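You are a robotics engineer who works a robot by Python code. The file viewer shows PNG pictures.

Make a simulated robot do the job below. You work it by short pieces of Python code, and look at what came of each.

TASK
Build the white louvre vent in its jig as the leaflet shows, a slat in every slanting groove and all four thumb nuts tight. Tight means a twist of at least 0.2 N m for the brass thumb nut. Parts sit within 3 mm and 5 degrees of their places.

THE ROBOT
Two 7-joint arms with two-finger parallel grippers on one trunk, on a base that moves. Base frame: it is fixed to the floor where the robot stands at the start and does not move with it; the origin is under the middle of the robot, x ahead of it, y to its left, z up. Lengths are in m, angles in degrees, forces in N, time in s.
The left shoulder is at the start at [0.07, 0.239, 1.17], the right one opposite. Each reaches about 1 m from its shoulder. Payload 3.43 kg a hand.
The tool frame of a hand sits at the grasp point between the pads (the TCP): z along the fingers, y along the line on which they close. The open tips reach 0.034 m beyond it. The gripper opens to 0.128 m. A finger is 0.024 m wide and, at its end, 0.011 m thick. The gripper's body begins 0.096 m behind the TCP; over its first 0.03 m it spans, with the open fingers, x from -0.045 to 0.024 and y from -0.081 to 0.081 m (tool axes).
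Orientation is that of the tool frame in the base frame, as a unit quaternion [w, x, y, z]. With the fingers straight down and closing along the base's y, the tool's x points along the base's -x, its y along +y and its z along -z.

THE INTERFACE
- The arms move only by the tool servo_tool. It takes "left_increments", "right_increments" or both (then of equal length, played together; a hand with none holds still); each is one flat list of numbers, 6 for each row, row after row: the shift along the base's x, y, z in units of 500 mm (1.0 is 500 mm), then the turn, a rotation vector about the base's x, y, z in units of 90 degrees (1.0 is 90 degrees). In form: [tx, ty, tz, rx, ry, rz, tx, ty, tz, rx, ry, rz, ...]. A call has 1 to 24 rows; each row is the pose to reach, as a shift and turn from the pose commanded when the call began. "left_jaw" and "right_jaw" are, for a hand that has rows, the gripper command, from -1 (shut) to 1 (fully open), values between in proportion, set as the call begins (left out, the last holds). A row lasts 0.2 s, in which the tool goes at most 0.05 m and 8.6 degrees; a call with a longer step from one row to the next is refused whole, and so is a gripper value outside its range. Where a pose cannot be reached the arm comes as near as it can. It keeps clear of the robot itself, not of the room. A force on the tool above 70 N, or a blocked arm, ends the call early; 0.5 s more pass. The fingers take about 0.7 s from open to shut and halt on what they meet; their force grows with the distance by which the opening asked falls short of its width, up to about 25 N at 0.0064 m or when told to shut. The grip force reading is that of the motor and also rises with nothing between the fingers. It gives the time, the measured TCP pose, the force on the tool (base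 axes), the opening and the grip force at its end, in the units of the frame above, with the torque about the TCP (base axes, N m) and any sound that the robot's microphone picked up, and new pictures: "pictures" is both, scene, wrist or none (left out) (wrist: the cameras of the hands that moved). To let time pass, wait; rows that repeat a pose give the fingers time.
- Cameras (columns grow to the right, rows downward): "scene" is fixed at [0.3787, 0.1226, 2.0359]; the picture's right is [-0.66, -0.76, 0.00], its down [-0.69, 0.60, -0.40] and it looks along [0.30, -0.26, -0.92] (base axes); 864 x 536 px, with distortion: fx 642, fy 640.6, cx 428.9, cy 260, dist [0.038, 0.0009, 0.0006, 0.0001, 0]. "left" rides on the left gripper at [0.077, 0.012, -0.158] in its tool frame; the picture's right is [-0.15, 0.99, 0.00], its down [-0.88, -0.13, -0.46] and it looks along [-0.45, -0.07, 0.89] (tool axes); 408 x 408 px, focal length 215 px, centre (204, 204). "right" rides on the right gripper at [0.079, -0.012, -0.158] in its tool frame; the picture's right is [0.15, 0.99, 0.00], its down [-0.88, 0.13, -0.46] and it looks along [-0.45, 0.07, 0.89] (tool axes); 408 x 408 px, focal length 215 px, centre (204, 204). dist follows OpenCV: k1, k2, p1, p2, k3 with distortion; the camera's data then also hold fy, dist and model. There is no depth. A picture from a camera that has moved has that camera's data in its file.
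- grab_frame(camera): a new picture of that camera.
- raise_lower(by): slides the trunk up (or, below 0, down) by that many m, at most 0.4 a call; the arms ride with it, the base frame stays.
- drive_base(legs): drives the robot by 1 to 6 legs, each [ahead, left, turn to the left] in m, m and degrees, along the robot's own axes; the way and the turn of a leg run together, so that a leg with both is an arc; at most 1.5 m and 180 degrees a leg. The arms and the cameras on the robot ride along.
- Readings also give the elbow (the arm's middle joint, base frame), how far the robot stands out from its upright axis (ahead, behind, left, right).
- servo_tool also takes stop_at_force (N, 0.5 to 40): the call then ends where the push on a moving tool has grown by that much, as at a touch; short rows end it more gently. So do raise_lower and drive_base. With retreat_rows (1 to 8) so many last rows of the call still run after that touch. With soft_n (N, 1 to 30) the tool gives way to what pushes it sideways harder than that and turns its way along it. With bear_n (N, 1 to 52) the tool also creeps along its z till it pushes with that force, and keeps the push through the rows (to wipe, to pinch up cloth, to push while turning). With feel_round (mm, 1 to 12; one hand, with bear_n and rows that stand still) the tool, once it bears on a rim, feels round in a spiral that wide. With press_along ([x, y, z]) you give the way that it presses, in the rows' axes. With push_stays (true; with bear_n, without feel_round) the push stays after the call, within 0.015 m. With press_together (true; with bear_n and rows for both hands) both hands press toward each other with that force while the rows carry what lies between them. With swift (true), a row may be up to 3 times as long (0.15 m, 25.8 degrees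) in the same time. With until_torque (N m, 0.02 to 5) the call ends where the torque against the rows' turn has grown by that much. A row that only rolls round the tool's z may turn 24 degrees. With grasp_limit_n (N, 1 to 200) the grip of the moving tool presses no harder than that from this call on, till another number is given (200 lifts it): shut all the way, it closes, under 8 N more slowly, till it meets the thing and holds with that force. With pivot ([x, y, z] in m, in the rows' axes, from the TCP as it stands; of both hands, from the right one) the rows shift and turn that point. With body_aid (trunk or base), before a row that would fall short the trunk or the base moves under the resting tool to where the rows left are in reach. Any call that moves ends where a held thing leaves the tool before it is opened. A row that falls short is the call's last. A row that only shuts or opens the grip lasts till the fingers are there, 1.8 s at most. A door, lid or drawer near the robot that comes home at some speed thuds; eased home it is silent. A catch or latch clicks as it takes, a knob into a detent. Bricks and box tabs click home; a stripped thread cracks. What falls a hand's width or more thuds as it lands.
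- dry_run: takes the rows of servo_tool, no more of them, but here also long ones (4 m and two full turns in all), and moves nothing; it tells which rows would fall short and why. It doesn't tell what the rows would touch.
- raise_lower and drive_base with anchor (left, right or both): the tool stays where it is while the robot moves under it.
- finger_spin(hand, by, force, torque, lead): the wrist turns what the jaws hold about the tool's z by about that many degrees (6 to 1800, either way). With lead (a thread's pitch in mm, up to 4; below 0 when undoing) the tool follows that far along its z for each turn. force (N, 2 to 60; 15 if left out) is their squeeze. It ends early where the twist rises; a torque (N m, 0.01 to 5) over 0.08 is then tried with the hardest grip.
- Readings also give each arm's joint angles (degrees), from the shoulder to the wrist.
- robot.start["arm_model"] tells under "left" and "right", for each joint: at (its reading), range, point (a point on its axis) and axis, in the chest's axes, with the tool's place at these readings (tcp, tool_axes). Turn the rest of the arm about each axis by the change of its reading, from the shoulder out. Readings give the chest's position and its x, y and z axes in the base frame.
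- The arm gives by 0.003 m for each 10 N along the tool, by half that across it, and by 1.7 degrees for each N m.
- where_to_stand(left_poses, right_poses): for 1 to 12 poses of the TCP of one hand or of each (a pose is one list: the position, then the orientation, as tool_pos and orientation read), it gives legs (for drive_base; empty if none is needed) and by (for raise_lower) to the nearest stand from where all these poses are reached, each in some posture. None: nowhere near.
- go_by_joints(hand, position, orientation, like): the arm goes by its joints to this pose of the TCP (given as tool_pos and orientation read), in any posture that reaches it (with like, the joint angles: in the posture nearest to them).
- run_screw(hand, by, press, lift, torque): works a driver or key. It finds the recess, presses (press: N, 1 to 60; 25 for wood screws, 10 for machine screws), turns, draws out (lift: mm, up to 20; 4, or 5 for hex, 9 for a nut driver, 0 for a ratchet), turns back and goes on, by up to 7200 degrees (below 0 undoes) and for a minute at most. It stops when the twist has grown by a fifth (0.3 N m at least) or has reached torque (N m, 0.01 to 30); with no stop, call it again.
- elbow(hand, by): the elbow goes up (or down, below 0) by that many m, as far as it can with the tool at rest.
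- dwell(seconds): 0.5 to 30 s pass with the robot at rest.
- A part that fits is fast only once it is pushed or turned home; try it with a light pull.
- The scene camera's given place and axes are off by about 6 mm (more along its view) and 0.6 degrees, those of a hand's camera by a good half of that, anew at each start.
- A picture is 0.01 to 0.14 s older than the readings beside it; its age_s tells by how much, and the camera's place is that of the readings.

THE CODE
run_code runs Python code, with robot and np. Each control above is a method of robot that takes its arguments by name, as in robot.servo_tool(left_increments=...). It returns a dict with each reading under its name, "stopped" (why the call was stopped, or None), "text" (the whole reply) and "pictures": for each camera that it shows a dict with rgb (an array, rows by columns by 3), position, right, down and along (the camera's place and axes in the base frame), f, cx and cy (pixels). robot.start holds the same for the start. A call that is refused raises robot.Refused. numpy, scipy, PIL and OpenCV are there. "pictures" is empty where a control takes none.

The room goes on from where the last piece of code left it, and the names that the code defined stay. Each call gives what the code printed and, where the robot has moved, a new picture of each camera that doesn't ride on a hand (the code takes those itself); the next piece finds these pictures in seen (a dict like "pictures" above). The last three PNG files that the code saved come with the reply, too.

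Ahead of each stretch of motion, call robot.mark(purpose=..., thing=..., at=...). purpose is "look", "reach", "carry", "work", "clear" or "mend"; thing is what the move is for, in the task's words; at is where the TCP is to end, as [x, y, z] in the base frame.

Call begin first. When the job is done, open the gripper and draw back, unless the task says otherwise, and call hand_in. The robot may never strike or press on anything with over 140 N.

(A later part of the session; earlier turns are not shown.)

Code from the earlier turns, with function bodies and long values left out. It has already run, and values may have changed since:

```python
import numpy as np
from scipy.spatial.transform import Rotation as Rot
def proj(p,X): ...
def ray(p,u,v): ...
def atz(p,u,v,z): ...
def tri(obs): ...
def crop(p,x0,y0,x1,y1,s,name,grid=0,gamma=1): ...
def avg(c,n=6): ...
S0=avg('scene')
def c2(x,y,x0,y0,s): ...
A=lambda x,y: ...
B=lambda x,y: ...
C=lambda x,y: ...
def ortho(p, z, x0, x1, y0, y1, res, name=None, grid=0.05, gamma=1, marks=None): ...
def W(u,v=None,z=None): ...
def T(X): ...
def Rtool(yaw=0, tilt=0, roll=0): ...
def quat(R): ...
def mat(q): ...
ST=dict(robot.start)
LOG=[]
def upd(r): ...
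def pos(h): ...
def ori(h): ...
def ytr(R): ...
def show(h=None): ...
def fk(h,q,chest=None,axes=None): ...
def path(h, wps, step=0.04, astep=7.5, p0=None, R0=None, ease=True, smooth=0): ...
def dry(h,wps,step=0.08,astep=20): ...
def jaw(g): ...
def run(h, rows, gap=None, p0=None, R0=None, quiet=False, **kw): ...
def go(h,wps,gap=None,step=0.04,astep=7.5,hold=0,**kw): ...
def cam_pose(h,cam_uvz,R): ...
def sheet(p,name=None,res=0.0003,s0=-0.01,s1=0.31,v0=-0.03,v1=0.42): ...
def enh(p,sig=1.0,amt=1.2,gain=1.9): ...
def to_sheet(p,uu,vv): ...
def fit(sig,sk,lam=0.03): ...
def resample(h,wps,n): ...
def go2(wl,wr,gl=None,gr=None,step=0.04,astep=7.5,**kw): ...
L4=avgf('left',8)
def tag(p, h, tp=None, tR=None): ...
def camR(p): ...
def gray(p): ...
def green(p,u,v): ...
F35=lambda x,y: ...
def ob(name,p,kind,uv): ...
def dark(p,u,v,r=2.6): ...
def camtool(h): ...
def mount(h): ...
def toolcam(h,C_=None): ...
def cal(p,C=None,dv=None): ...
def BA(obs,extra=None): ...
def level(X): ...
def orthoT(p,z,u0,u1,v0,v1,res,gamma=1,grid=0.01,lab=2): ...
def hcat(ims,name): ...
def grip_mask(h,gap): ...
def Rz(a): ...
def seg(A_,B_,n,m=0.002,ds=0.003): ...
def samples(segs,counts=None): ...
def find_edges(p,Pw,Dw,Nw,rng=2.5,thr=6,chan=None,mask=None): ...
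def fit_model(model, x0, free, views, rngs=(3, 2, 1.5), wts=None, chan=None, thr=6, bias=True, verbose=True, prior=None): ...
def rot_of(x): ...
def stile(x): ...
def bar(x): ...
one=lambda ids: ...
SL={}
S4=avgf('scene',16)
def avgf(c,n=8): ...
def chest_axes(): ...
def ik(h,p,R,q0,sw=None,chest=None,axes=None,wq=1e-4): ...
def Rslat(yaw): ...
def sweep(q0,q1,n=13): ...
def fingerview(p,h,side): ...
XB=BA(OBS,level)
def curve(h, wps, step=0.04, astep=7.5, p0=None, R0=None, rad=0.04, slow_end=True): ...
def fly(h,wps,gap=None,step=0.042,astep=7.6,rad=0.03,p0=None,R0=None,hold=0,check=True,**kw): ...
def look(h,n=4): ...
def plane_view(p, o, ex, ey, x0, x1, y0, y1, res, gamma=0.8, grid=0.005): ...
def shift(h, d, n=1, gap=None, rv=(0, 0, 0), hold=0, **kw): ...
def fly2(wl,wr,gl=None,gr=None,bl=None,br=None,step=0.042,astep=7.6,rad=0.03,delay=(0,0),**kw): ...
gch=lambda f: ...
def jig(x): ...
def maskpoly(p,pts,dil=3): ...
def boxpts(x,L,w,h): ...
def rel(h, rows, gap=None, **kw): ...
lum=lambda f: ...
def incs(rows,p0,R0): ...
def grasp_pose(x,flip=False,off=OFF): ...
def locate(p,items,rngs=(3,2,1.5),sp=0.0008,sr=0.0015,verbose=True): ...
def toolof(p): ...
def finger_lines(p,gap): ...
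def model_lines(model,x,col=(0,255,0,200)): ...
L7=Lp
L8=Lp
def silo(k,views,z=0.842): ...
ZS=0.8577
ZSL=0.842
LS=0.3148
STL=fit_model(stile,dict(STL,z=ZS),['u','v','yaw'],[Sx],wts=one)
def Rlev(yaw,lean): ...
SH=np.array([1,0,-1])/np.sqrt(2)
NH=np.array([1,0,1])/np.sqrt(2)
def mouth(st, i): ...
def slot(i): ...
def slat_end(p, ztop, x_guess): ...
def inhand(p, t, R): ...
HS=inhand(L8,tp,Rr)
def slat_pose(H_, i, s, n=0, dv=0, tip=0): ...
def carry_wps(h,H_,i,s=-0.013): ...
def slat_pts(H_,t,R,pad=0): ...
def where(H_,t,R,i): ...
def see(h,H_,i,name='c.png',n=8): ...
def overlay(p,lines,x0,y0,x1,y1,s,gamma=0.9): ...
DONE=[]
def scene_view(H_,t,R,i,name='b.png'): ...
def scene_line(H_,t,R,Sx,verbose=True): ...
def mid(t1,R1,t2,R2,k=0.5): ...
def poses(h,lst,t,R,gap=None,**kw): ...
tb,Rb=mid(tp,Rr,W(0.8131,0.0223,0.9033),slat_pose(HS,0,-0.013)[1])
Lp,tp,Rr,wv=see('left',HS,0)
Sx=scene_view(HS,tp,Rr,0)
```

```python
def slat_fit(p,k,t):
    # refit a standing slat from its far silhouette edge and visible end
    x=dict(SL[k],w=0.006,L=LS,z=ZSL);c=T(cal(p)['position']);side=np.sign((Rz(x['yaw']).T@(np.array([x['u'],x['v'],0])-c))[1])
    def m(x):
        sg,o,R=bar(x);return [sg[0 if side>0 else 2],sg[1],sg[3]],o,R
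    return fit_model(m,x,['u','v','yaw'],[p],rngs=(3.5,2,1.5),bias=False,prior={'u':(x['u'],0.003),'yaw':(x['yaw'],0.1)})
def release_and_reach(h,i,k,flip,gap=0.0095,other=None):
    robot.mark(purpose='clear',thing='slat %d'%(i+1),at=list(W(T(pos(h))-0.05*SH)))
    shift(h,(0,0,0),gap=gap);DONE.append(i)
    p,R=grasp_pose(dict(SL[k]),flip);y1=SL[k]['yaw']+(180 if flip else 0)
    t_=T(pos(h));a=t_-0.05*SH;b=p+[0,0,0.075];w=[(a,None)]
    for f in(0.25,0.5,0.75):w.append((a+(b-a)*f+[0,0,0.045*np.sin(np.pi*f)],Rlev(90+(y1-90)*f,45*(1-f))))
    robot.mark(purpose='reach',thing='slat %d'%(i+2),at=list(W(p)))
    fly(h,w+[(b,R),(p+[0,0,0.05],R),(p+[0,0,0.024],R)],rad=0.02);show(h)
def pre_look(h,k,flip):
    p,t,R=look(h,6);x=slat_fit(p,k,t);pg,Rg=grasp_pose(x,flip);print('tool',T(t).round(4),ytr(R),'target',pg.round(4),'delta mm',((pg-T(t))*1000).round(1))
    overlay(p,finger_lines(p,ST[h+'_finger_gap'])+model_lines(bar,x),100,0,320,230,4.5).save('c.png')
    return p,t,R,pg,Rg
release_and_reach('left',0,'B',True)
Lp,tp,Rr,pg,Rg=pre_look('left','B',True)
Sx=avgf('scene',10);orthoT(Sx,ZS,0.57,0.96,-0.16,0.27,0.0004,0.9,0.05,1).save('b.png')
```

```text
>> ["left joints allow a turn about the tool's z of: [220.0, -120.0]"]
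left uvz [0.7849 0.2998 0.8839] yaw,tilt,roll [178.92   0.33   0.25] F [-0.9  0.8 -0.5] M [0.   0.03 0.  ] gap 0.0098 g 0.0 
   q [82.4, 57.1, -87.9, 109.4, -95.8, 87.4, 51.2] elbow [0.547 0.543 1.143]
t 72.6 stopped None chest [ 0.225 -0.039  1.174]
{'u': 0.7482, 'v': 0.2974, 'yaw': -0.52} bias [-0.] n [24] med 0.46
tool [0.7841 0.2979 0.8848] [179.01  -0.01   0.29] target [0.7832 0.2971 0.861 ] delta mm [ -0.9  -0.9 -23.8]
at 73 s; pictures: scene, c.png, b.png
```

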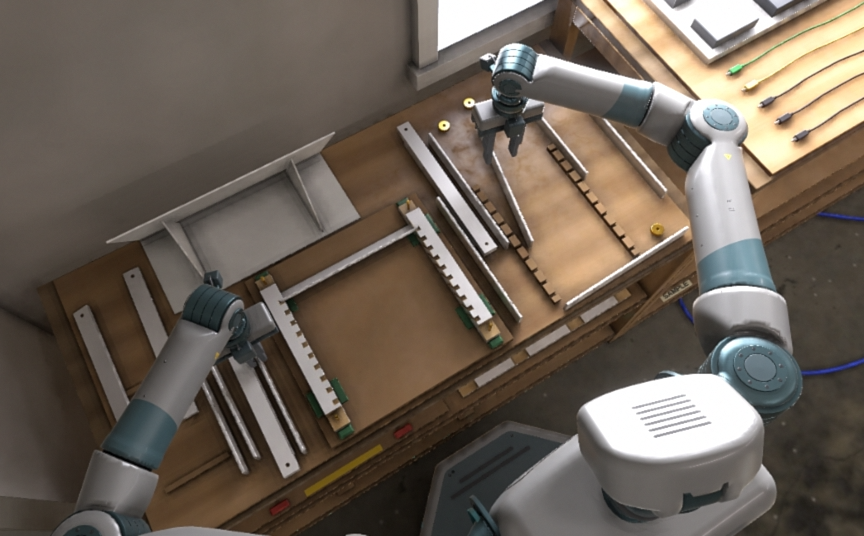

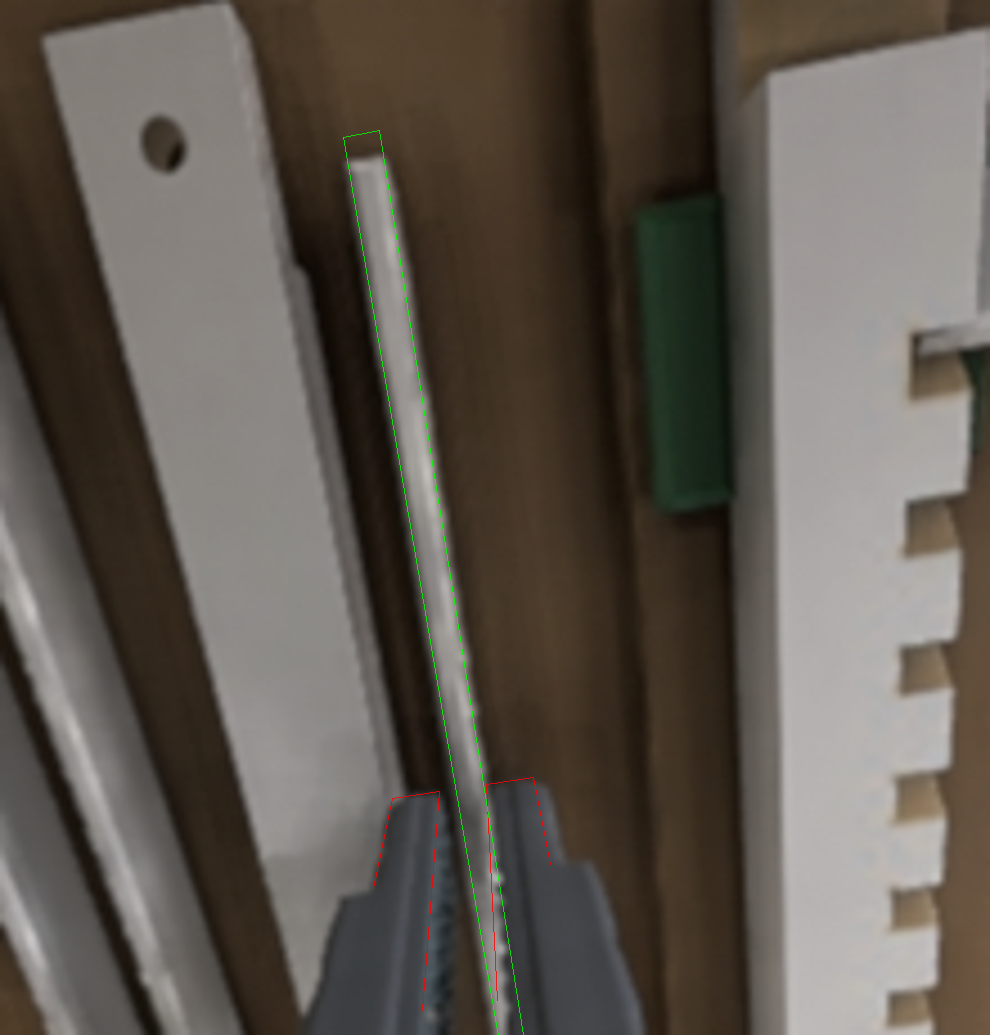

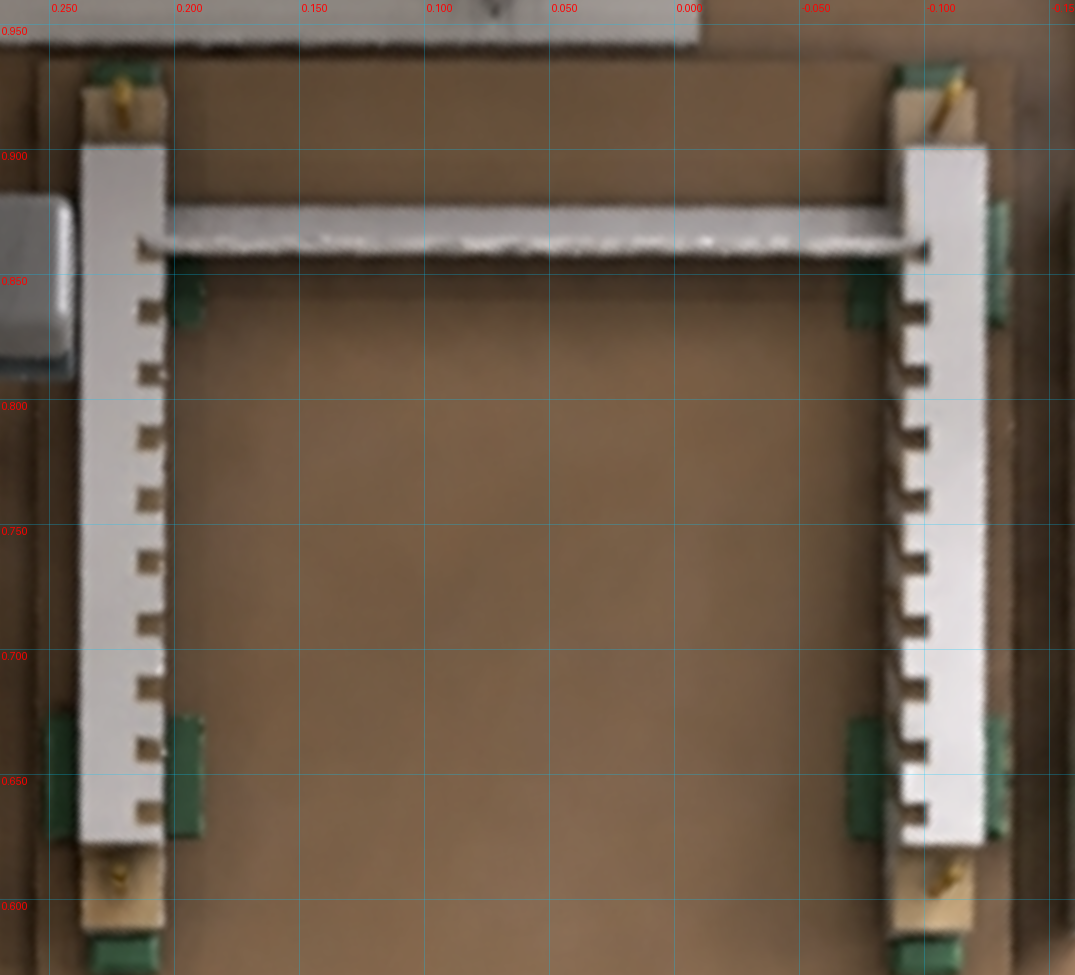

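```python
tp,Rr=locate(Lp,[(stile,STL)]);print(T(tp),ytr(Rr))
print('rail hole',T(atz(cal(Lp),*dark(Lp,100+164/4.5-.5,144/4.5-.5,6),0.8408)),T(XB['railL_f']))
L9=Lp
hcat([orthoT(p_,ZSL,0.87,0.96,0.26,0.36,0.0002,0.8,0.005,2) for p_ in (S0,L4,Lp)],'a.png')
hcat([orthoT(p_,ZSL,0.56,0.65,0.26,0.36,0.0002,0.8,0.005,2) for p_ in (S4,L4,Sx)],'b.png')
```

```text
view shift mm [ 2.4  1.2 -1.4] deg [ 0.02 -0.    0.  ] bias 0.01 n [97] med 0.08
[0.78655925 0.29922613 0.88336846] [179.01  -0.01   0.31]
rail hole [0.91201661 0.32937085 0.8408    ] [0.91257273 0.33001571 0.84082578]
at 73 s; pictures: a.png, b.png
```

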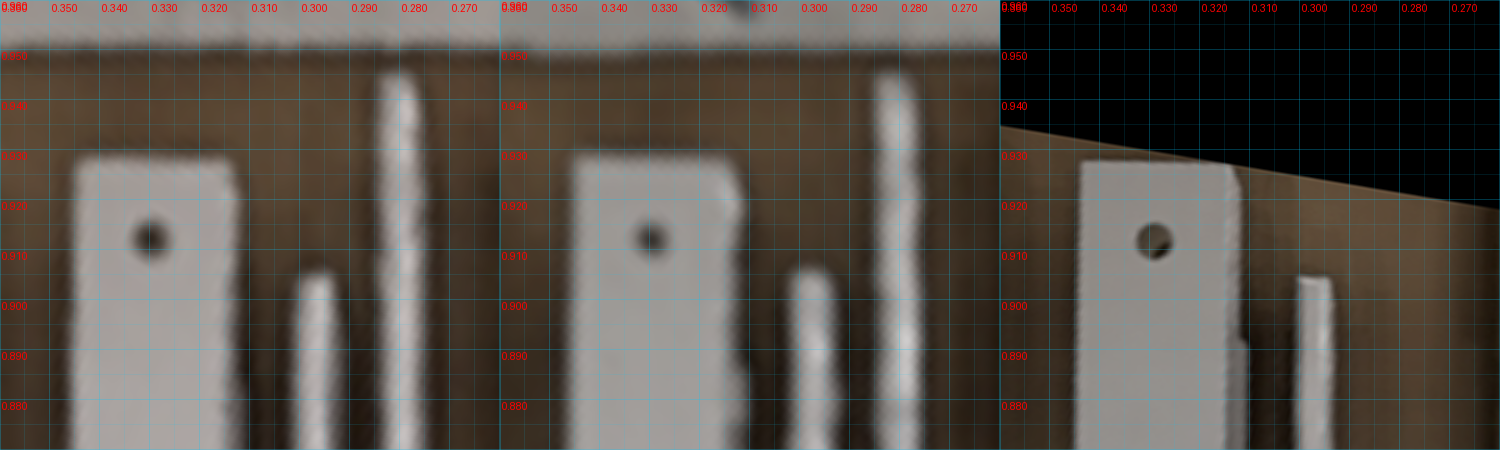

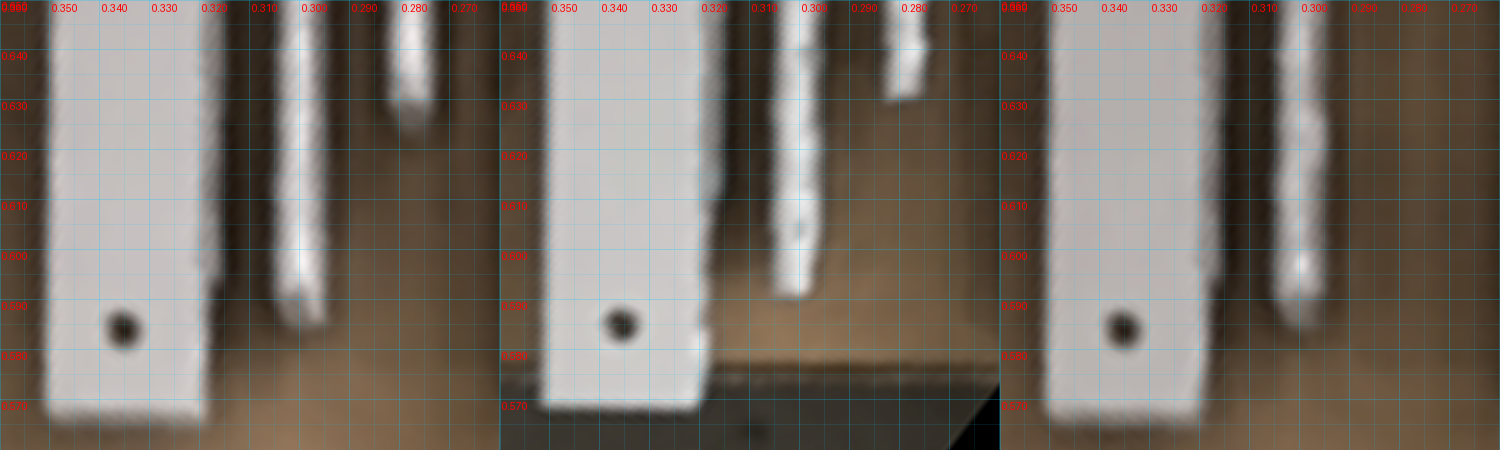

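```python
LS=0.314
VIEWS=[L7,L8,L9]
def grip(h,t,R,pg,Rg,items=None):
    t_=T(t);n=4
    lst=[(pg+[0,0,(t_[2]-pg[2])*f],Rg) for f in(0.75,0.5,0.25,0.08,0)]
    poses(h,lst,t,R,stop_at_force=4)
    if ST['stopped']: show(h);raise RuntimeError('touch on the way down')
    shift(h,(0,0,0),gap=0);show(h)
    p,t,R=look(h,6);t1=T(t)
    if items: t,R=locate(p,items);VIEWS.append(p)
    else: t=t.copy();t[2]=(t[2]+pos(h)[2])/2
    print(T(t),ytr(R));H_=inhand(p,t,R);H_['pic']=p
    if not 0.003<ST[h+'_finger_gap']<0.007 or abs(H_['xa']-0.122)>0.004: raise RuntimeError('odd grip')
    return H_
def carry(h,H_,i,s=-0.008):
    t_=T(pos(h));y0=ytr(ori(h))[0]%360;y0=y0-360 if y0>270 else y0
    p,R=slat_pose(H_,i,s,0.0005);top=np.array([t_[0],t_[1],0.95]);end=p-0.05*SH+[0,0,0.01];w=[(top,None)]
    for k in(0.25,0.5,0.75):w.append((top+(end-top)*k+[0,0,0.03*np.sin(np.pi*k)],Rlev(y0+(90-y0)*k,45*k)))
    robot.mark(purpose='carry',thing='slat %d to its grooves'%(i+1),at=list(W(slat_pose(H_,i,0.039)[0])))
    fly(h,w+[(end,R),(p-0.025*SH,R),(p,R)],rad=0.02);show(h)
x=slat_fit(Lp,'B',tp);pg,Rg=grasp_pose(x,True);print(((pg-T(tp))*1000).round(1))
HS=grip('left',tp,Rr,pg,Rg,[(stile,STL)])
carry('left',HS,1)
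Lp,tp,Rr,wv=see('left',HS,1);Sx=scene_view(HS,tp,Rr,1);scene_line(HS,tp,Rr,Sx)
```

```text
{'u': 0.7474, 'v': 0.2994, 'yaw': -0.71} bias [-0.] n [22] med 0.29
[ -4.1  -0.3 -22.4]
left uvz [0.7818 0.2984 0.8627] yaw,tilt,roll [179.49  -0.11  -0.12] F [-0.4 -0.6  0.5] M [ 0.04 -0.04  0.  ] gap 0.0052 g 25.4 
   q [80.3, 57.1, -88.3, 109.2, -97.1, 85.5, 51.6] elbow [0.545 0.543 1.132]
t 74.7 stopped None chest [ 0.225 -0.039  1.174]
view shift mm [ 2.4  0.4 -1.6] deg [ 0.02 -0.02 -0.06] bias -0.02 n [80] med 0.09
[0.78356221 0.29811969 0.86279931] [179.49  -0.28  -0.04]
end x 0.1218 y0 0.0012 yaw -0.51 top z 0.0202 lead z 0.0530 0.0545
  >> ["left joints allow a turn about the tool's z of: [230.0, -190.0]"]
left uvz [0.7923 0.0206 0.9033] yaw,tilt,roll [89.89 44.8  -0.17] F [0.1 0.  0.5] M [-0.03  0.01  0.01] gap 0.0052 g 25.1 
   q [93.6, 21.6, -113.2, 130.3, -143.8, 89.9, 27.2] elbow [0.699 0.332 1.188]
t 79.3 stopped None chest [ 0.227 -0.04   1.175]
view shift mm [-0.6 -1.2 -1.3] deg [-0.18  0.11  0.09] bias 0.22 n [48, 8] med 0.19
[0.79149431 0.02013491 0.9019914 ] [90.26 44.67 -0.08]
  end A: s -8.5 n 1.6 play -0.2  end B: s -7.5 n -0.9 play 2.6
  scene: n error at A 0.3 at B 0.9 (n=38, med 0.09)
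  scene: n error at A -0.1 at B 2.0 (n=26, med 0.53)
at 79 s; pictures: scene, c.png, b.png
```

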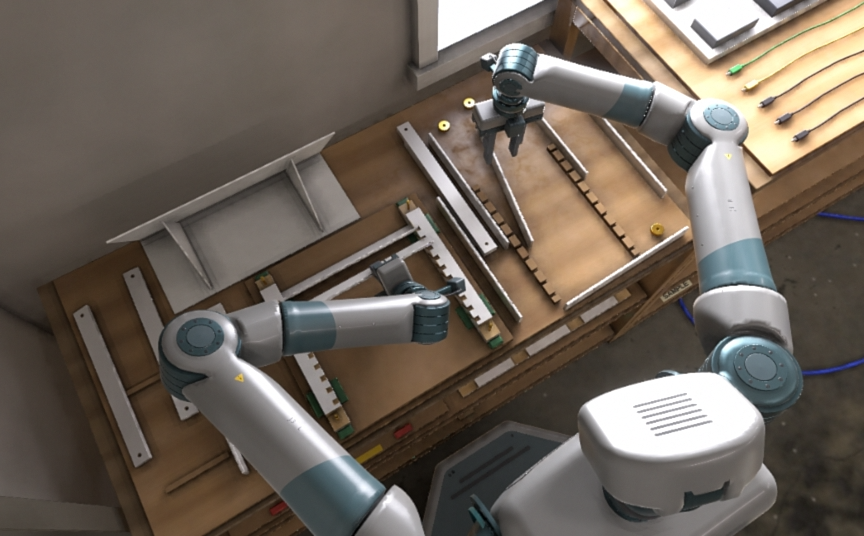

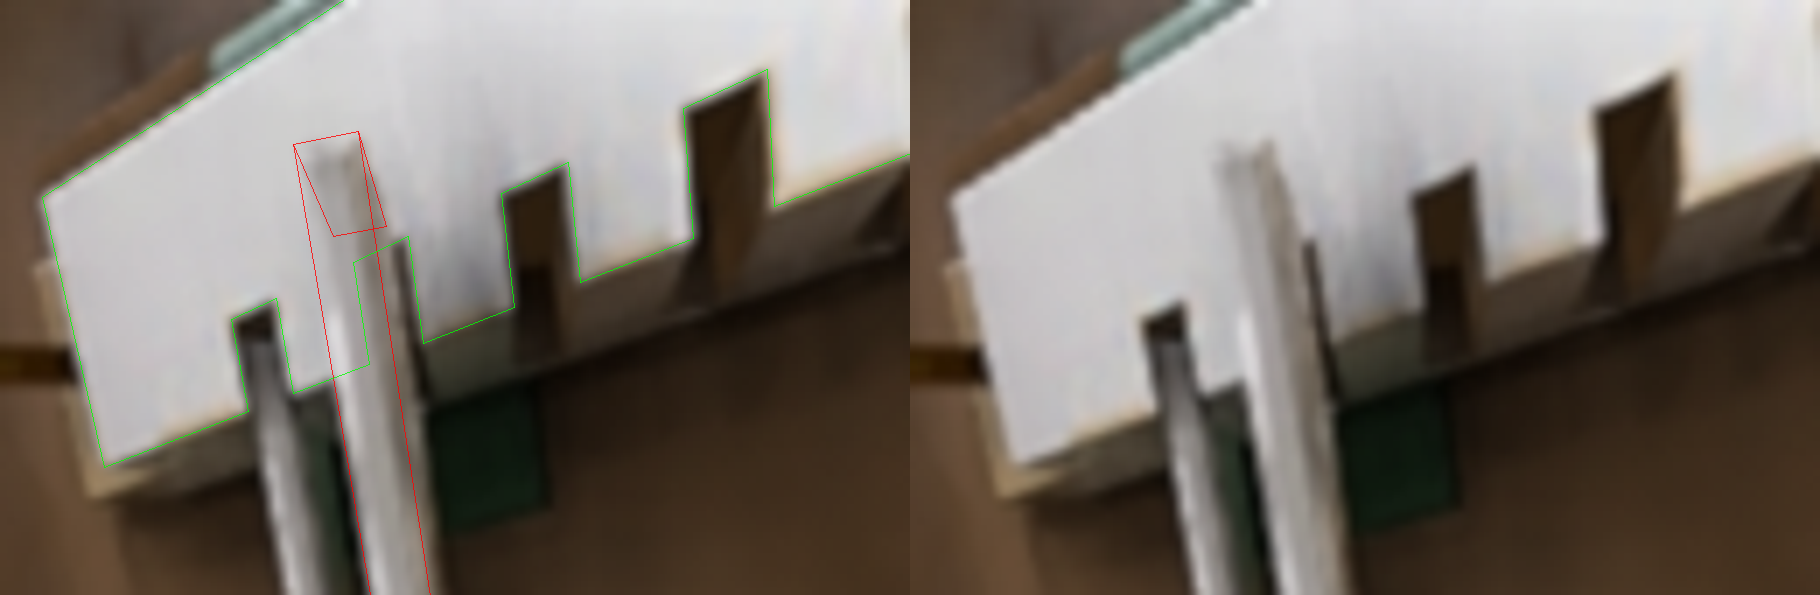

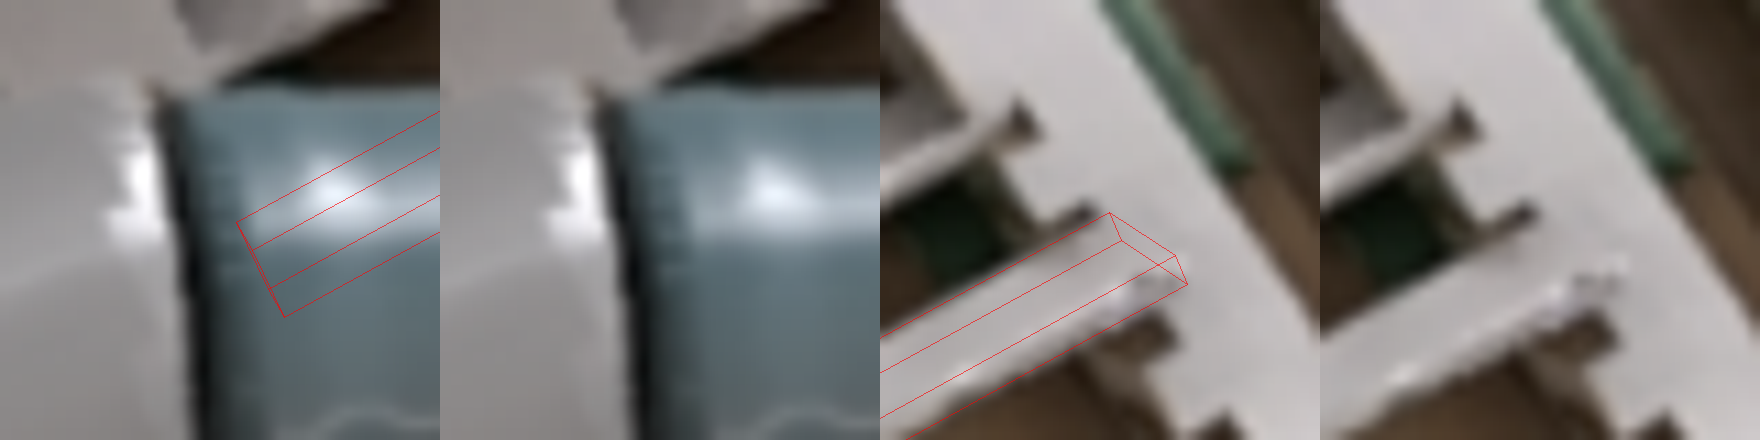

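```python
SEQ=((-0.006,0.0006),(-0.003,0.0006),(-0.0005,0.0004),(0.0008,-0.001),(0.0035,-0.001),(0.007,-0.0009),(0.012,-0.0005),(0.017,-0.0003),(0.022,0),(0.027,0),(0.032,0),(0.036,0),(0.039,0),(0.042,0),(0.045,0))
def insert(h,H_,i,t,R,dv=0):
    robot.mark(purpose='work',thing='slat %d into its grooves'%(i+1),at=list(W(slat_pose(H_,i,0.039)[0])))
    p0=pos(h);s0=np.mean(where(H_,t,R,i)[:,0])
    poses(h,[slat_pose(H_,i,s,n,dv) for s,n in SEQ],t,R,stop_at_force=6);show(h)
    s=s0+T(pos(h)-p0)@SH;print('depth mm %.1f'%(s*1000))
    p=avgf(h,4);x0=130 if h=='left' else 150
    Sx=avgf('scene',6)
    hcat([overlay(p,[],x0-20,0,x0+130,200,4,1.1),orthoT(Sx,ZS,0.58,0.94,-0.14,0.25,0.00045,0.9,0.1,1)],'c.png')
    return s,p
s,p_=insert('left',HS,1,tp,Rr)
```

```text
end A: s -8.5 n 1.6 play -0.2  end B: s -7.5 n -0.9 play 2.6
left uvz [0.7953 0.023  0.8965] yaw,tilt,roll [88.93 45.32 -0.53] F [1.2 0.  0.9] M [-0.05 -0.02 -0.1 ] gap 0.0052 g 25.2 
   q [92.8, 21.8, -114.1, 130.0, -145.8, 89.5, 26.6] elbow [0.698 0.331 1.18 ]
t 81.1 stopped stopped in row 6 (left hand): the force on the tool changed by as much as was asked; the commanded pose now lies on the row's line, as far along as the tool got chest [ 0.227 -0.04   1.175]
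depth mm -1.0
at 81 s; pictures: scene, c.png
```

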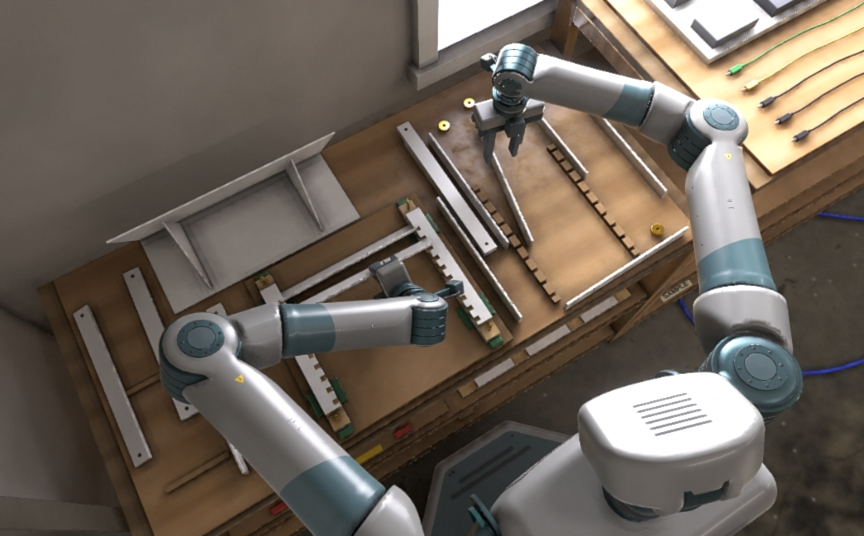

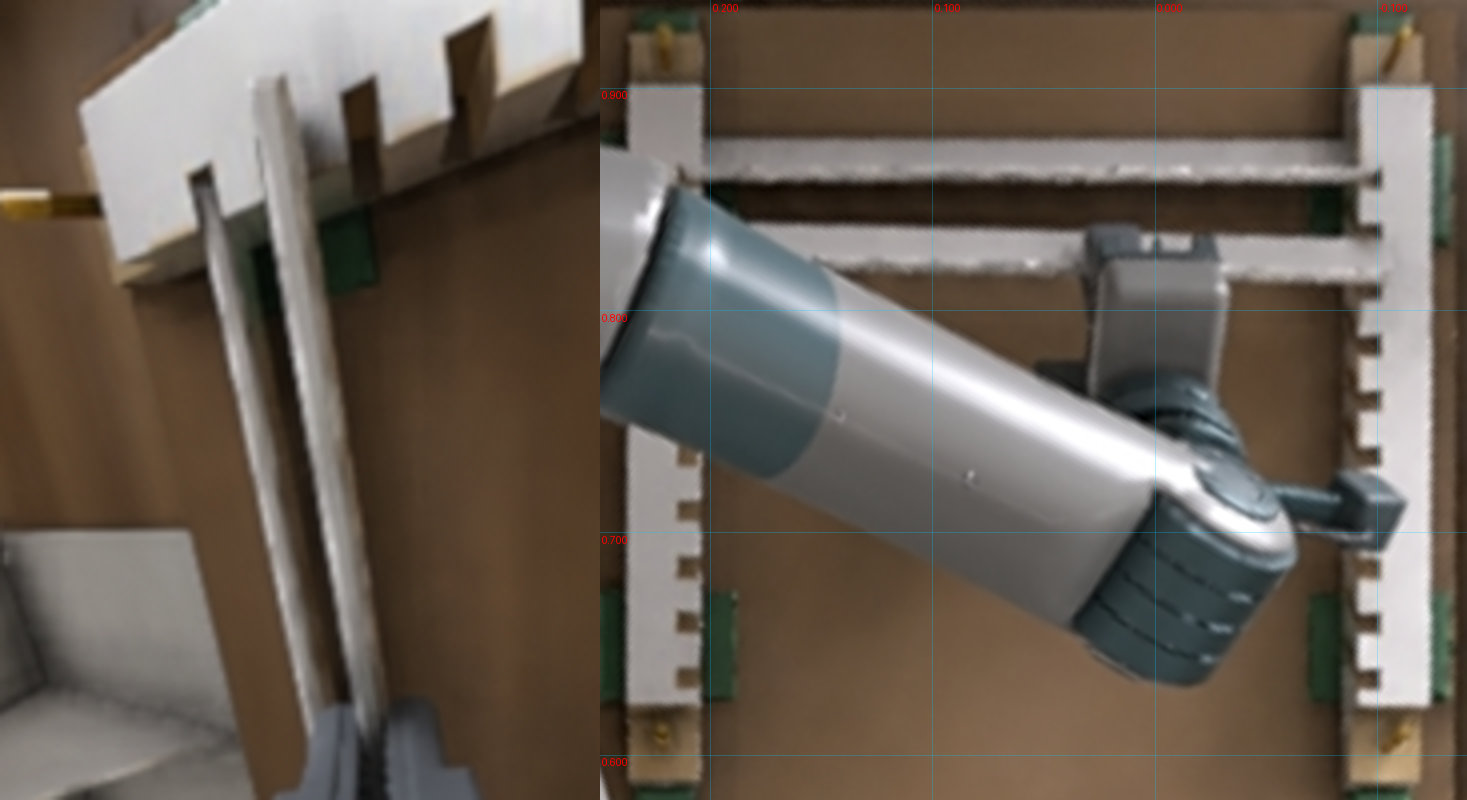

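```python
print(LOG[-1][1].split('\n')[0])
Lp,tp,Rr,wv=see('left',HS,1);Sx=scene_view(HS,tp,Rr,1);scene_line(HS,tp,Rr,Sx)
print(slat_end(Lp,HS['ztop'],HS['xa']));print(ytr(slat_pose(HS,1,0)[1]))
hcat([overlay(p_,[],160,0,230,200,5,0.8) for p_ in (L8,HS['pic'],Lp)],'a.png')
```

```text
clock: 81.1
view shift mm [ 1.  -1.9 -0.9] deg [-0.06  0.17  0.16] bias 0.22 n [42, 6] med 0.17
[0.79415508 0.02186829 0.89503011] [89.15 45.25 -0.4 ]
  end A: s -2.2 n -2.8 play 1.4  end B: s 0.0 n -0.5 play 1.1
  scene: n error at A -0.8 at B 2.9 (n=39, med 0.12)
  scene: n error at A -1.0 at B 3.7 (n=29, med 0.75)
(np.float64(0.1193556949932286), np.float64(-0.0005239877823920476), np.float64(0.19481098969799004))
[89.97 45.    0.18]
at 81 s; pictures: c.png, b.png, a.png
```

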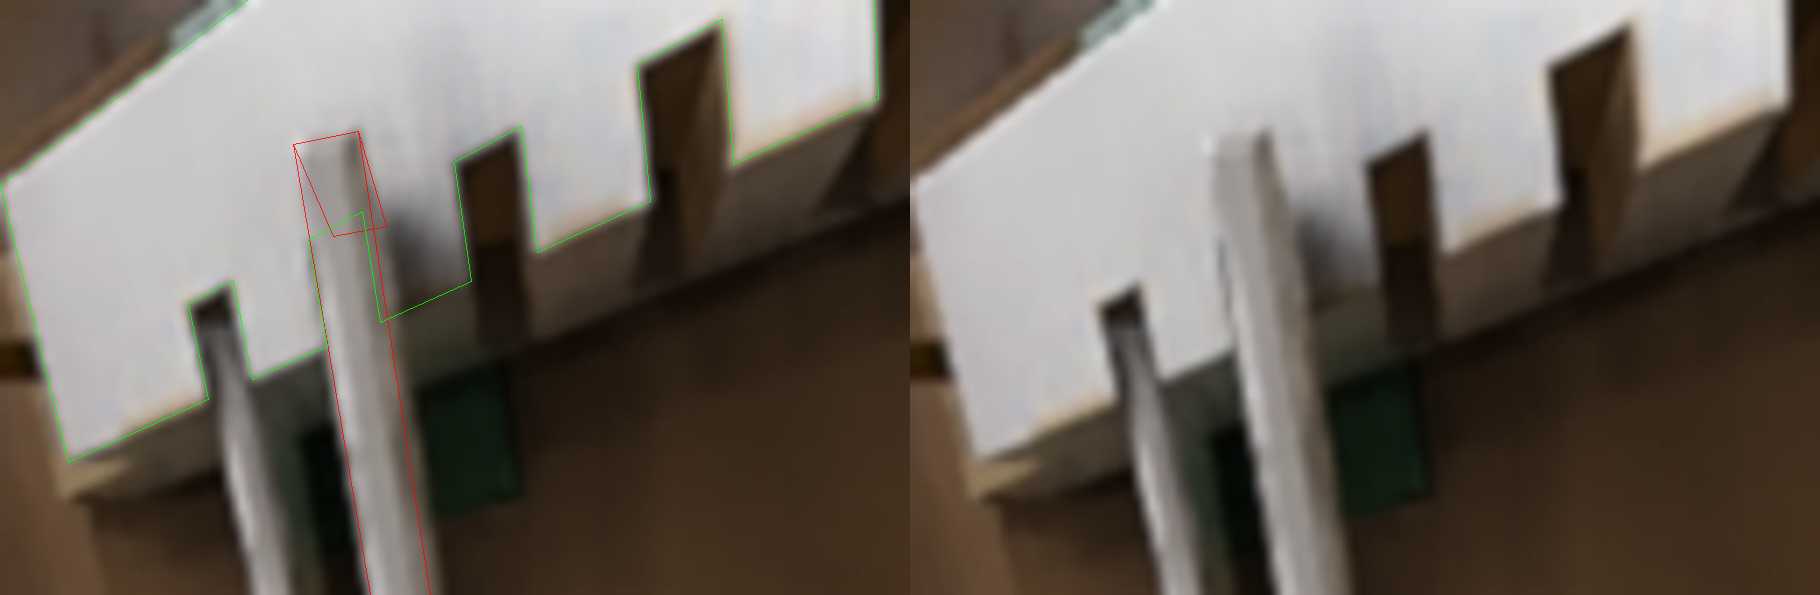

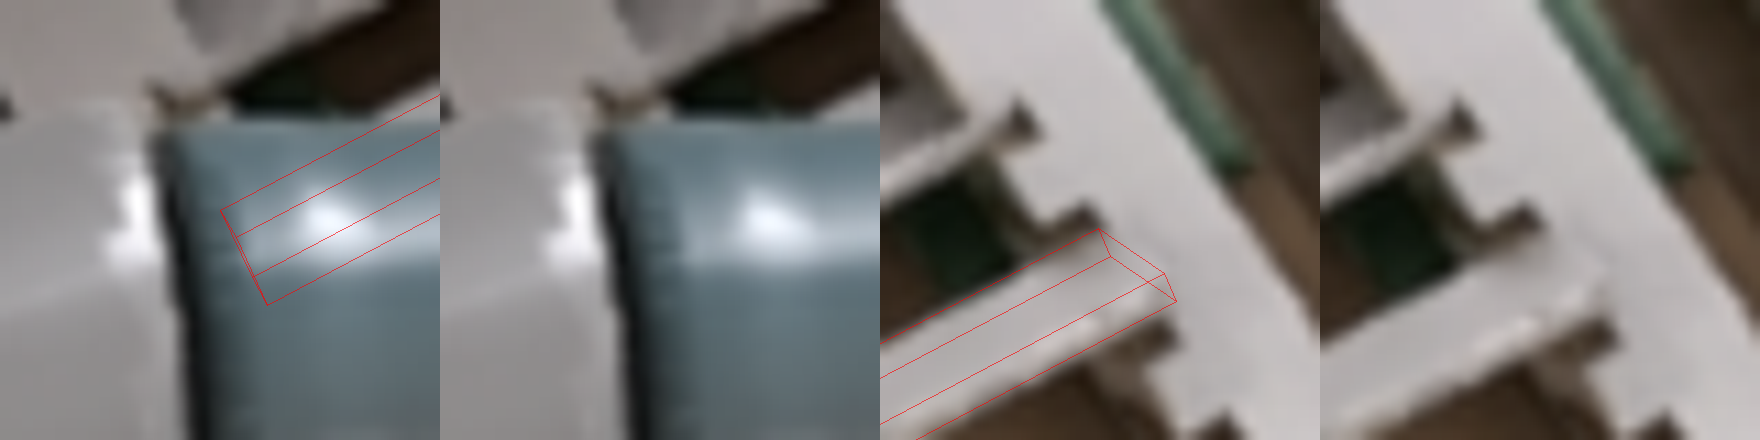

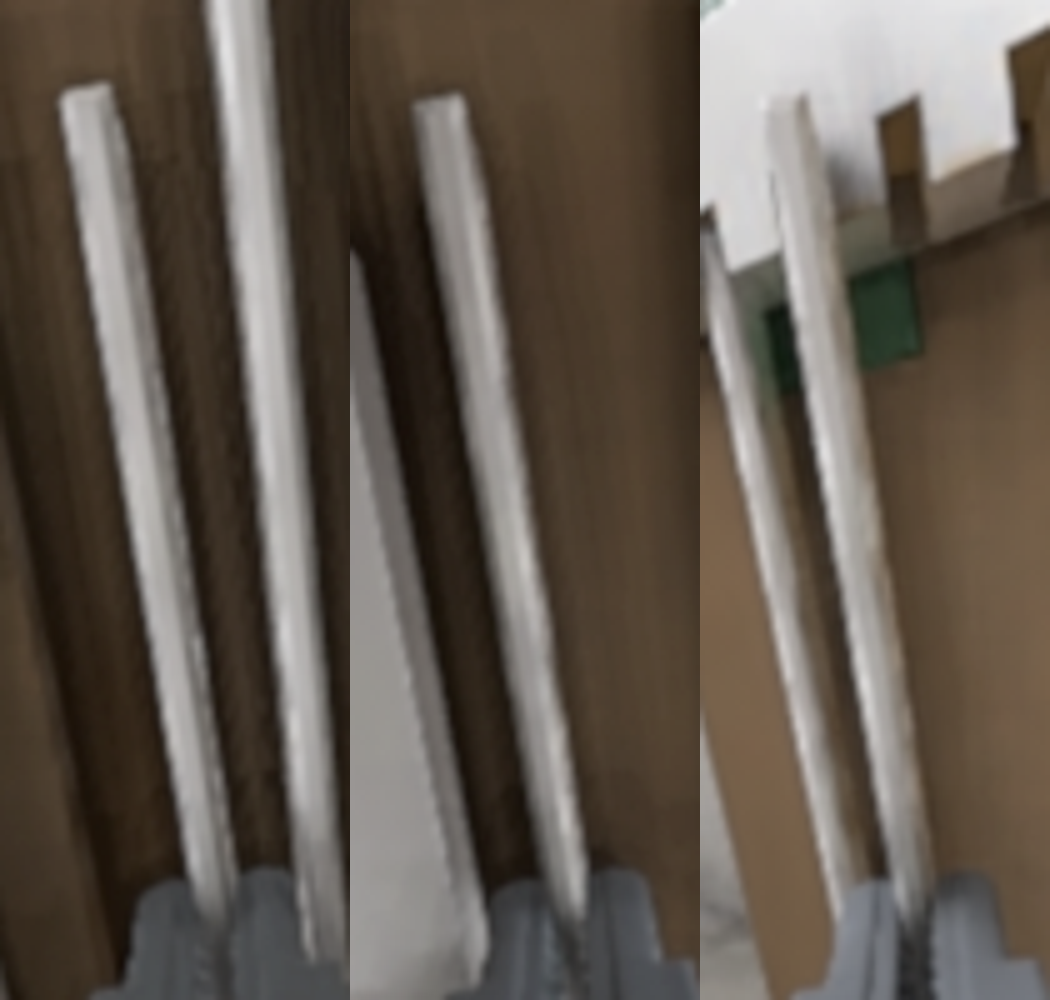

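```python
robot.mark(purpose='mend',thing='slat 2 into its grooves',at=list(W(slat_pose(HS,1,0,0.003)[0])))
tb,Rb=tp,mid(tp,Rr,tp,slat_pose(HS,1,0)[1],0.7)[1]
poses('left',[slat_pose(HS,1,s,n) for s,n in((-0.002,0.002),(-0.001,0.004),(-0.0005,0.0035))],tb,Rb);show('left')
Lp,tp,Rr,wv=see('left',HS,1);Sx=scene_view(HS,tp,Rr,1);scene_line(HS,tp,Rr,Sx)
```

```text
left uvz [0.7983 0.0215 0.8985] yaw,tilt,roll [89.84 44.94  0.35] F [-1.9 -0.8 -1. ] M [0.02 0.04 0.17] gap 0.0052 g 25.4 
   q [93.1, 21.4, -113.5, 129.2, -144.2, 89.6, 26.3] elbow [0.699 0.33  1.185]
t 82.1 stopped None chest [ 0.227 -0.04   1.175]
view shift mm [-1.4 -1.3 -1.6] deg [-0.12  0.04  0.03] bias 0.12 n [44, 8] med 0.18
[0.79705917 0.0207005  0.89618879] [90.16 44.84  0.49]
  end A: s 0.4 n 0.5 play 0.8  end B: s -0.8 n 0.7 play 1.6
  scene: n error at A -1.3 at B 2.8 (n=39, med 0.12)
  scene: n error at A -1.8 at B 3.7 (n=28, med 0.88)
at 82 s; pictures: scene, c.png, b.png
```

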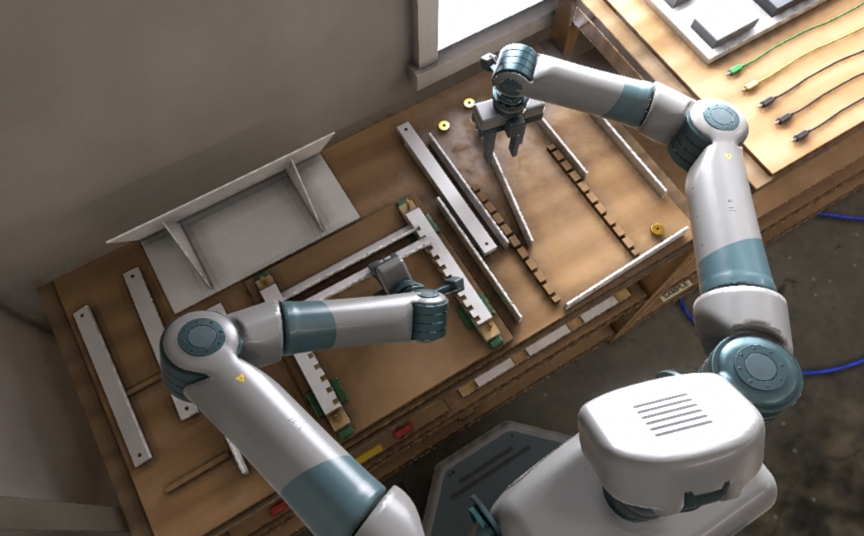

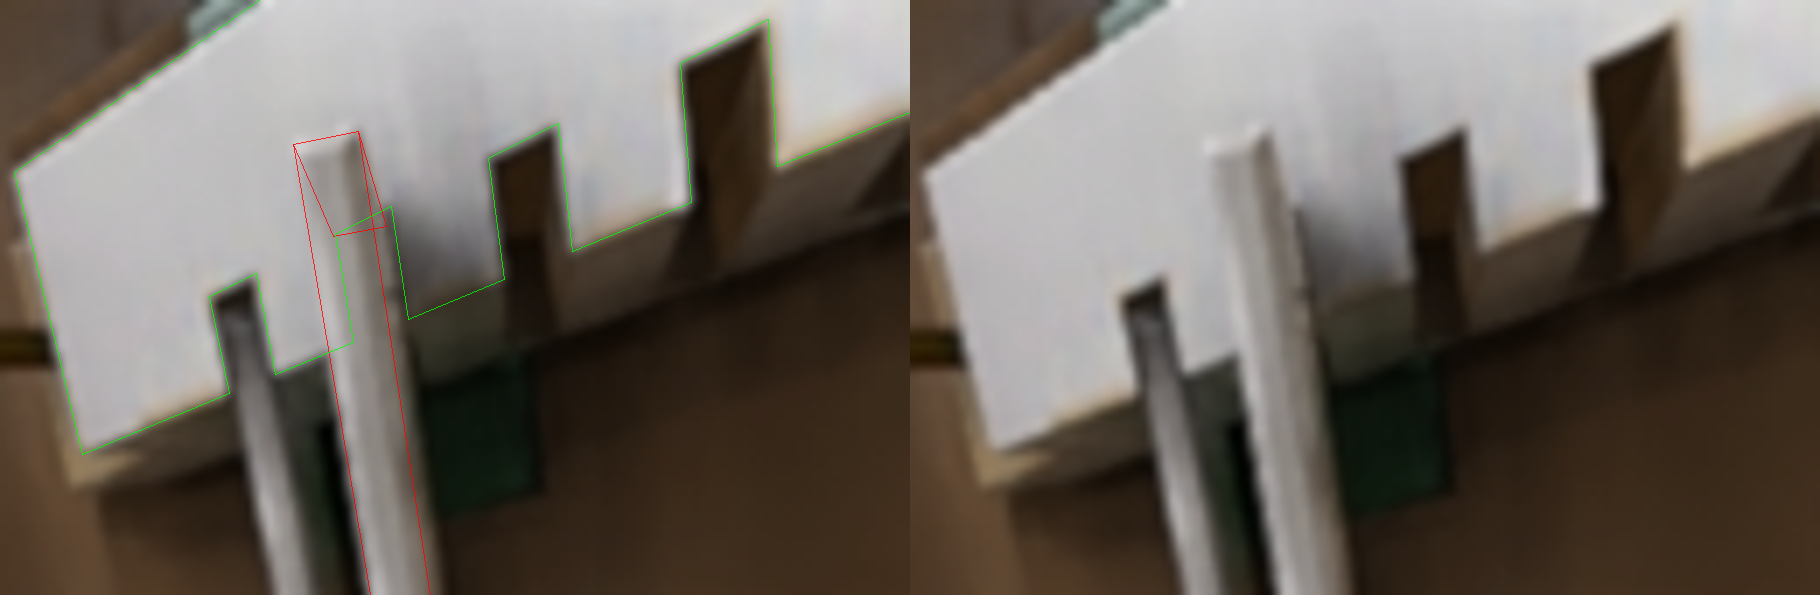

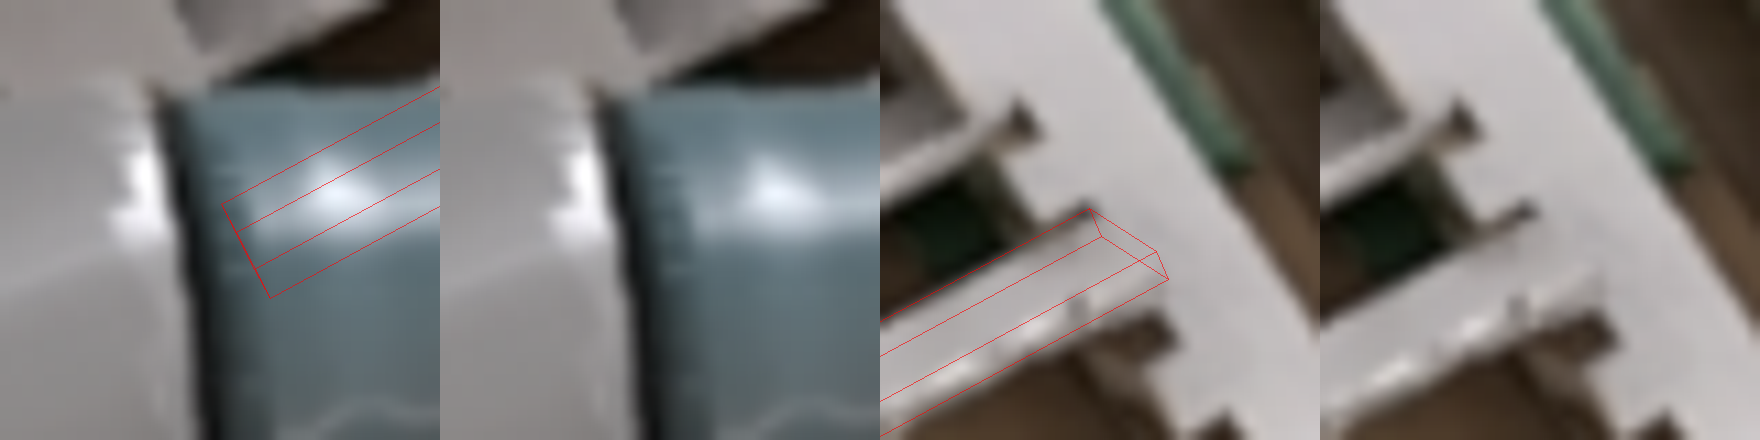

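```python
robot.mark(purpose='work',thing='slat 2 into its grooves',at=list(W(slat_pose(HS,1,0.039)[0])))
p0=pos('left')
rel('left',[(s*SH+n*NH+[0,0.0003,0],(0,0,0)) for s,n in((0.0025,0),(0.004,-0.001),(0.006,-0.0014),(0.009,-0.0014),(0.013,-0.0012))],stop_at_force=6);show('left');print(T(pos('left')-p0)@SH)
Lp,tp,Rr,wv=see('left',HS,1);Sx=scene_view(HS,tp,Rr,1);scene_line(HS,tp,Rr,Sx)
```

```text
left uvz [0.8066 0.0219 0.887 ] yaw,tilt,roll [89.44 45.32 -0.14] F [-0.4 -0.2  0.9] M [-0.07 -0.01  0.03] gap 0.0052 g 25.3 
   q [92.1, 21.8, -114.2, 127.7, -146.2, 88.1, 25.7] elbow [0.697 0.333 1.178]
t 83.5 stopped None chest [ 0.227 -0.04   1.175]
0.014035948106517785
view shift mm [-0.2 -2.2 -2.7] deg [-0.1   0.04  0.09] bias 0.16 n [37, 7] med 0.16
[0.80565134 0.02107451 0.8862056 ] [89.81 45.27  0.08]
  end A: s 12.9 n -0.2 play 0.9  end B: s 13.3 n 0.4 play 1.5
  scene: n error at A -1.1 at B 2.0 (n=41, med 0.11)
  scene: n error at A -1.3 at B 2.7 (n=29, med 0.48)
at 84 s; pictures: scene, c.png, b.png
```

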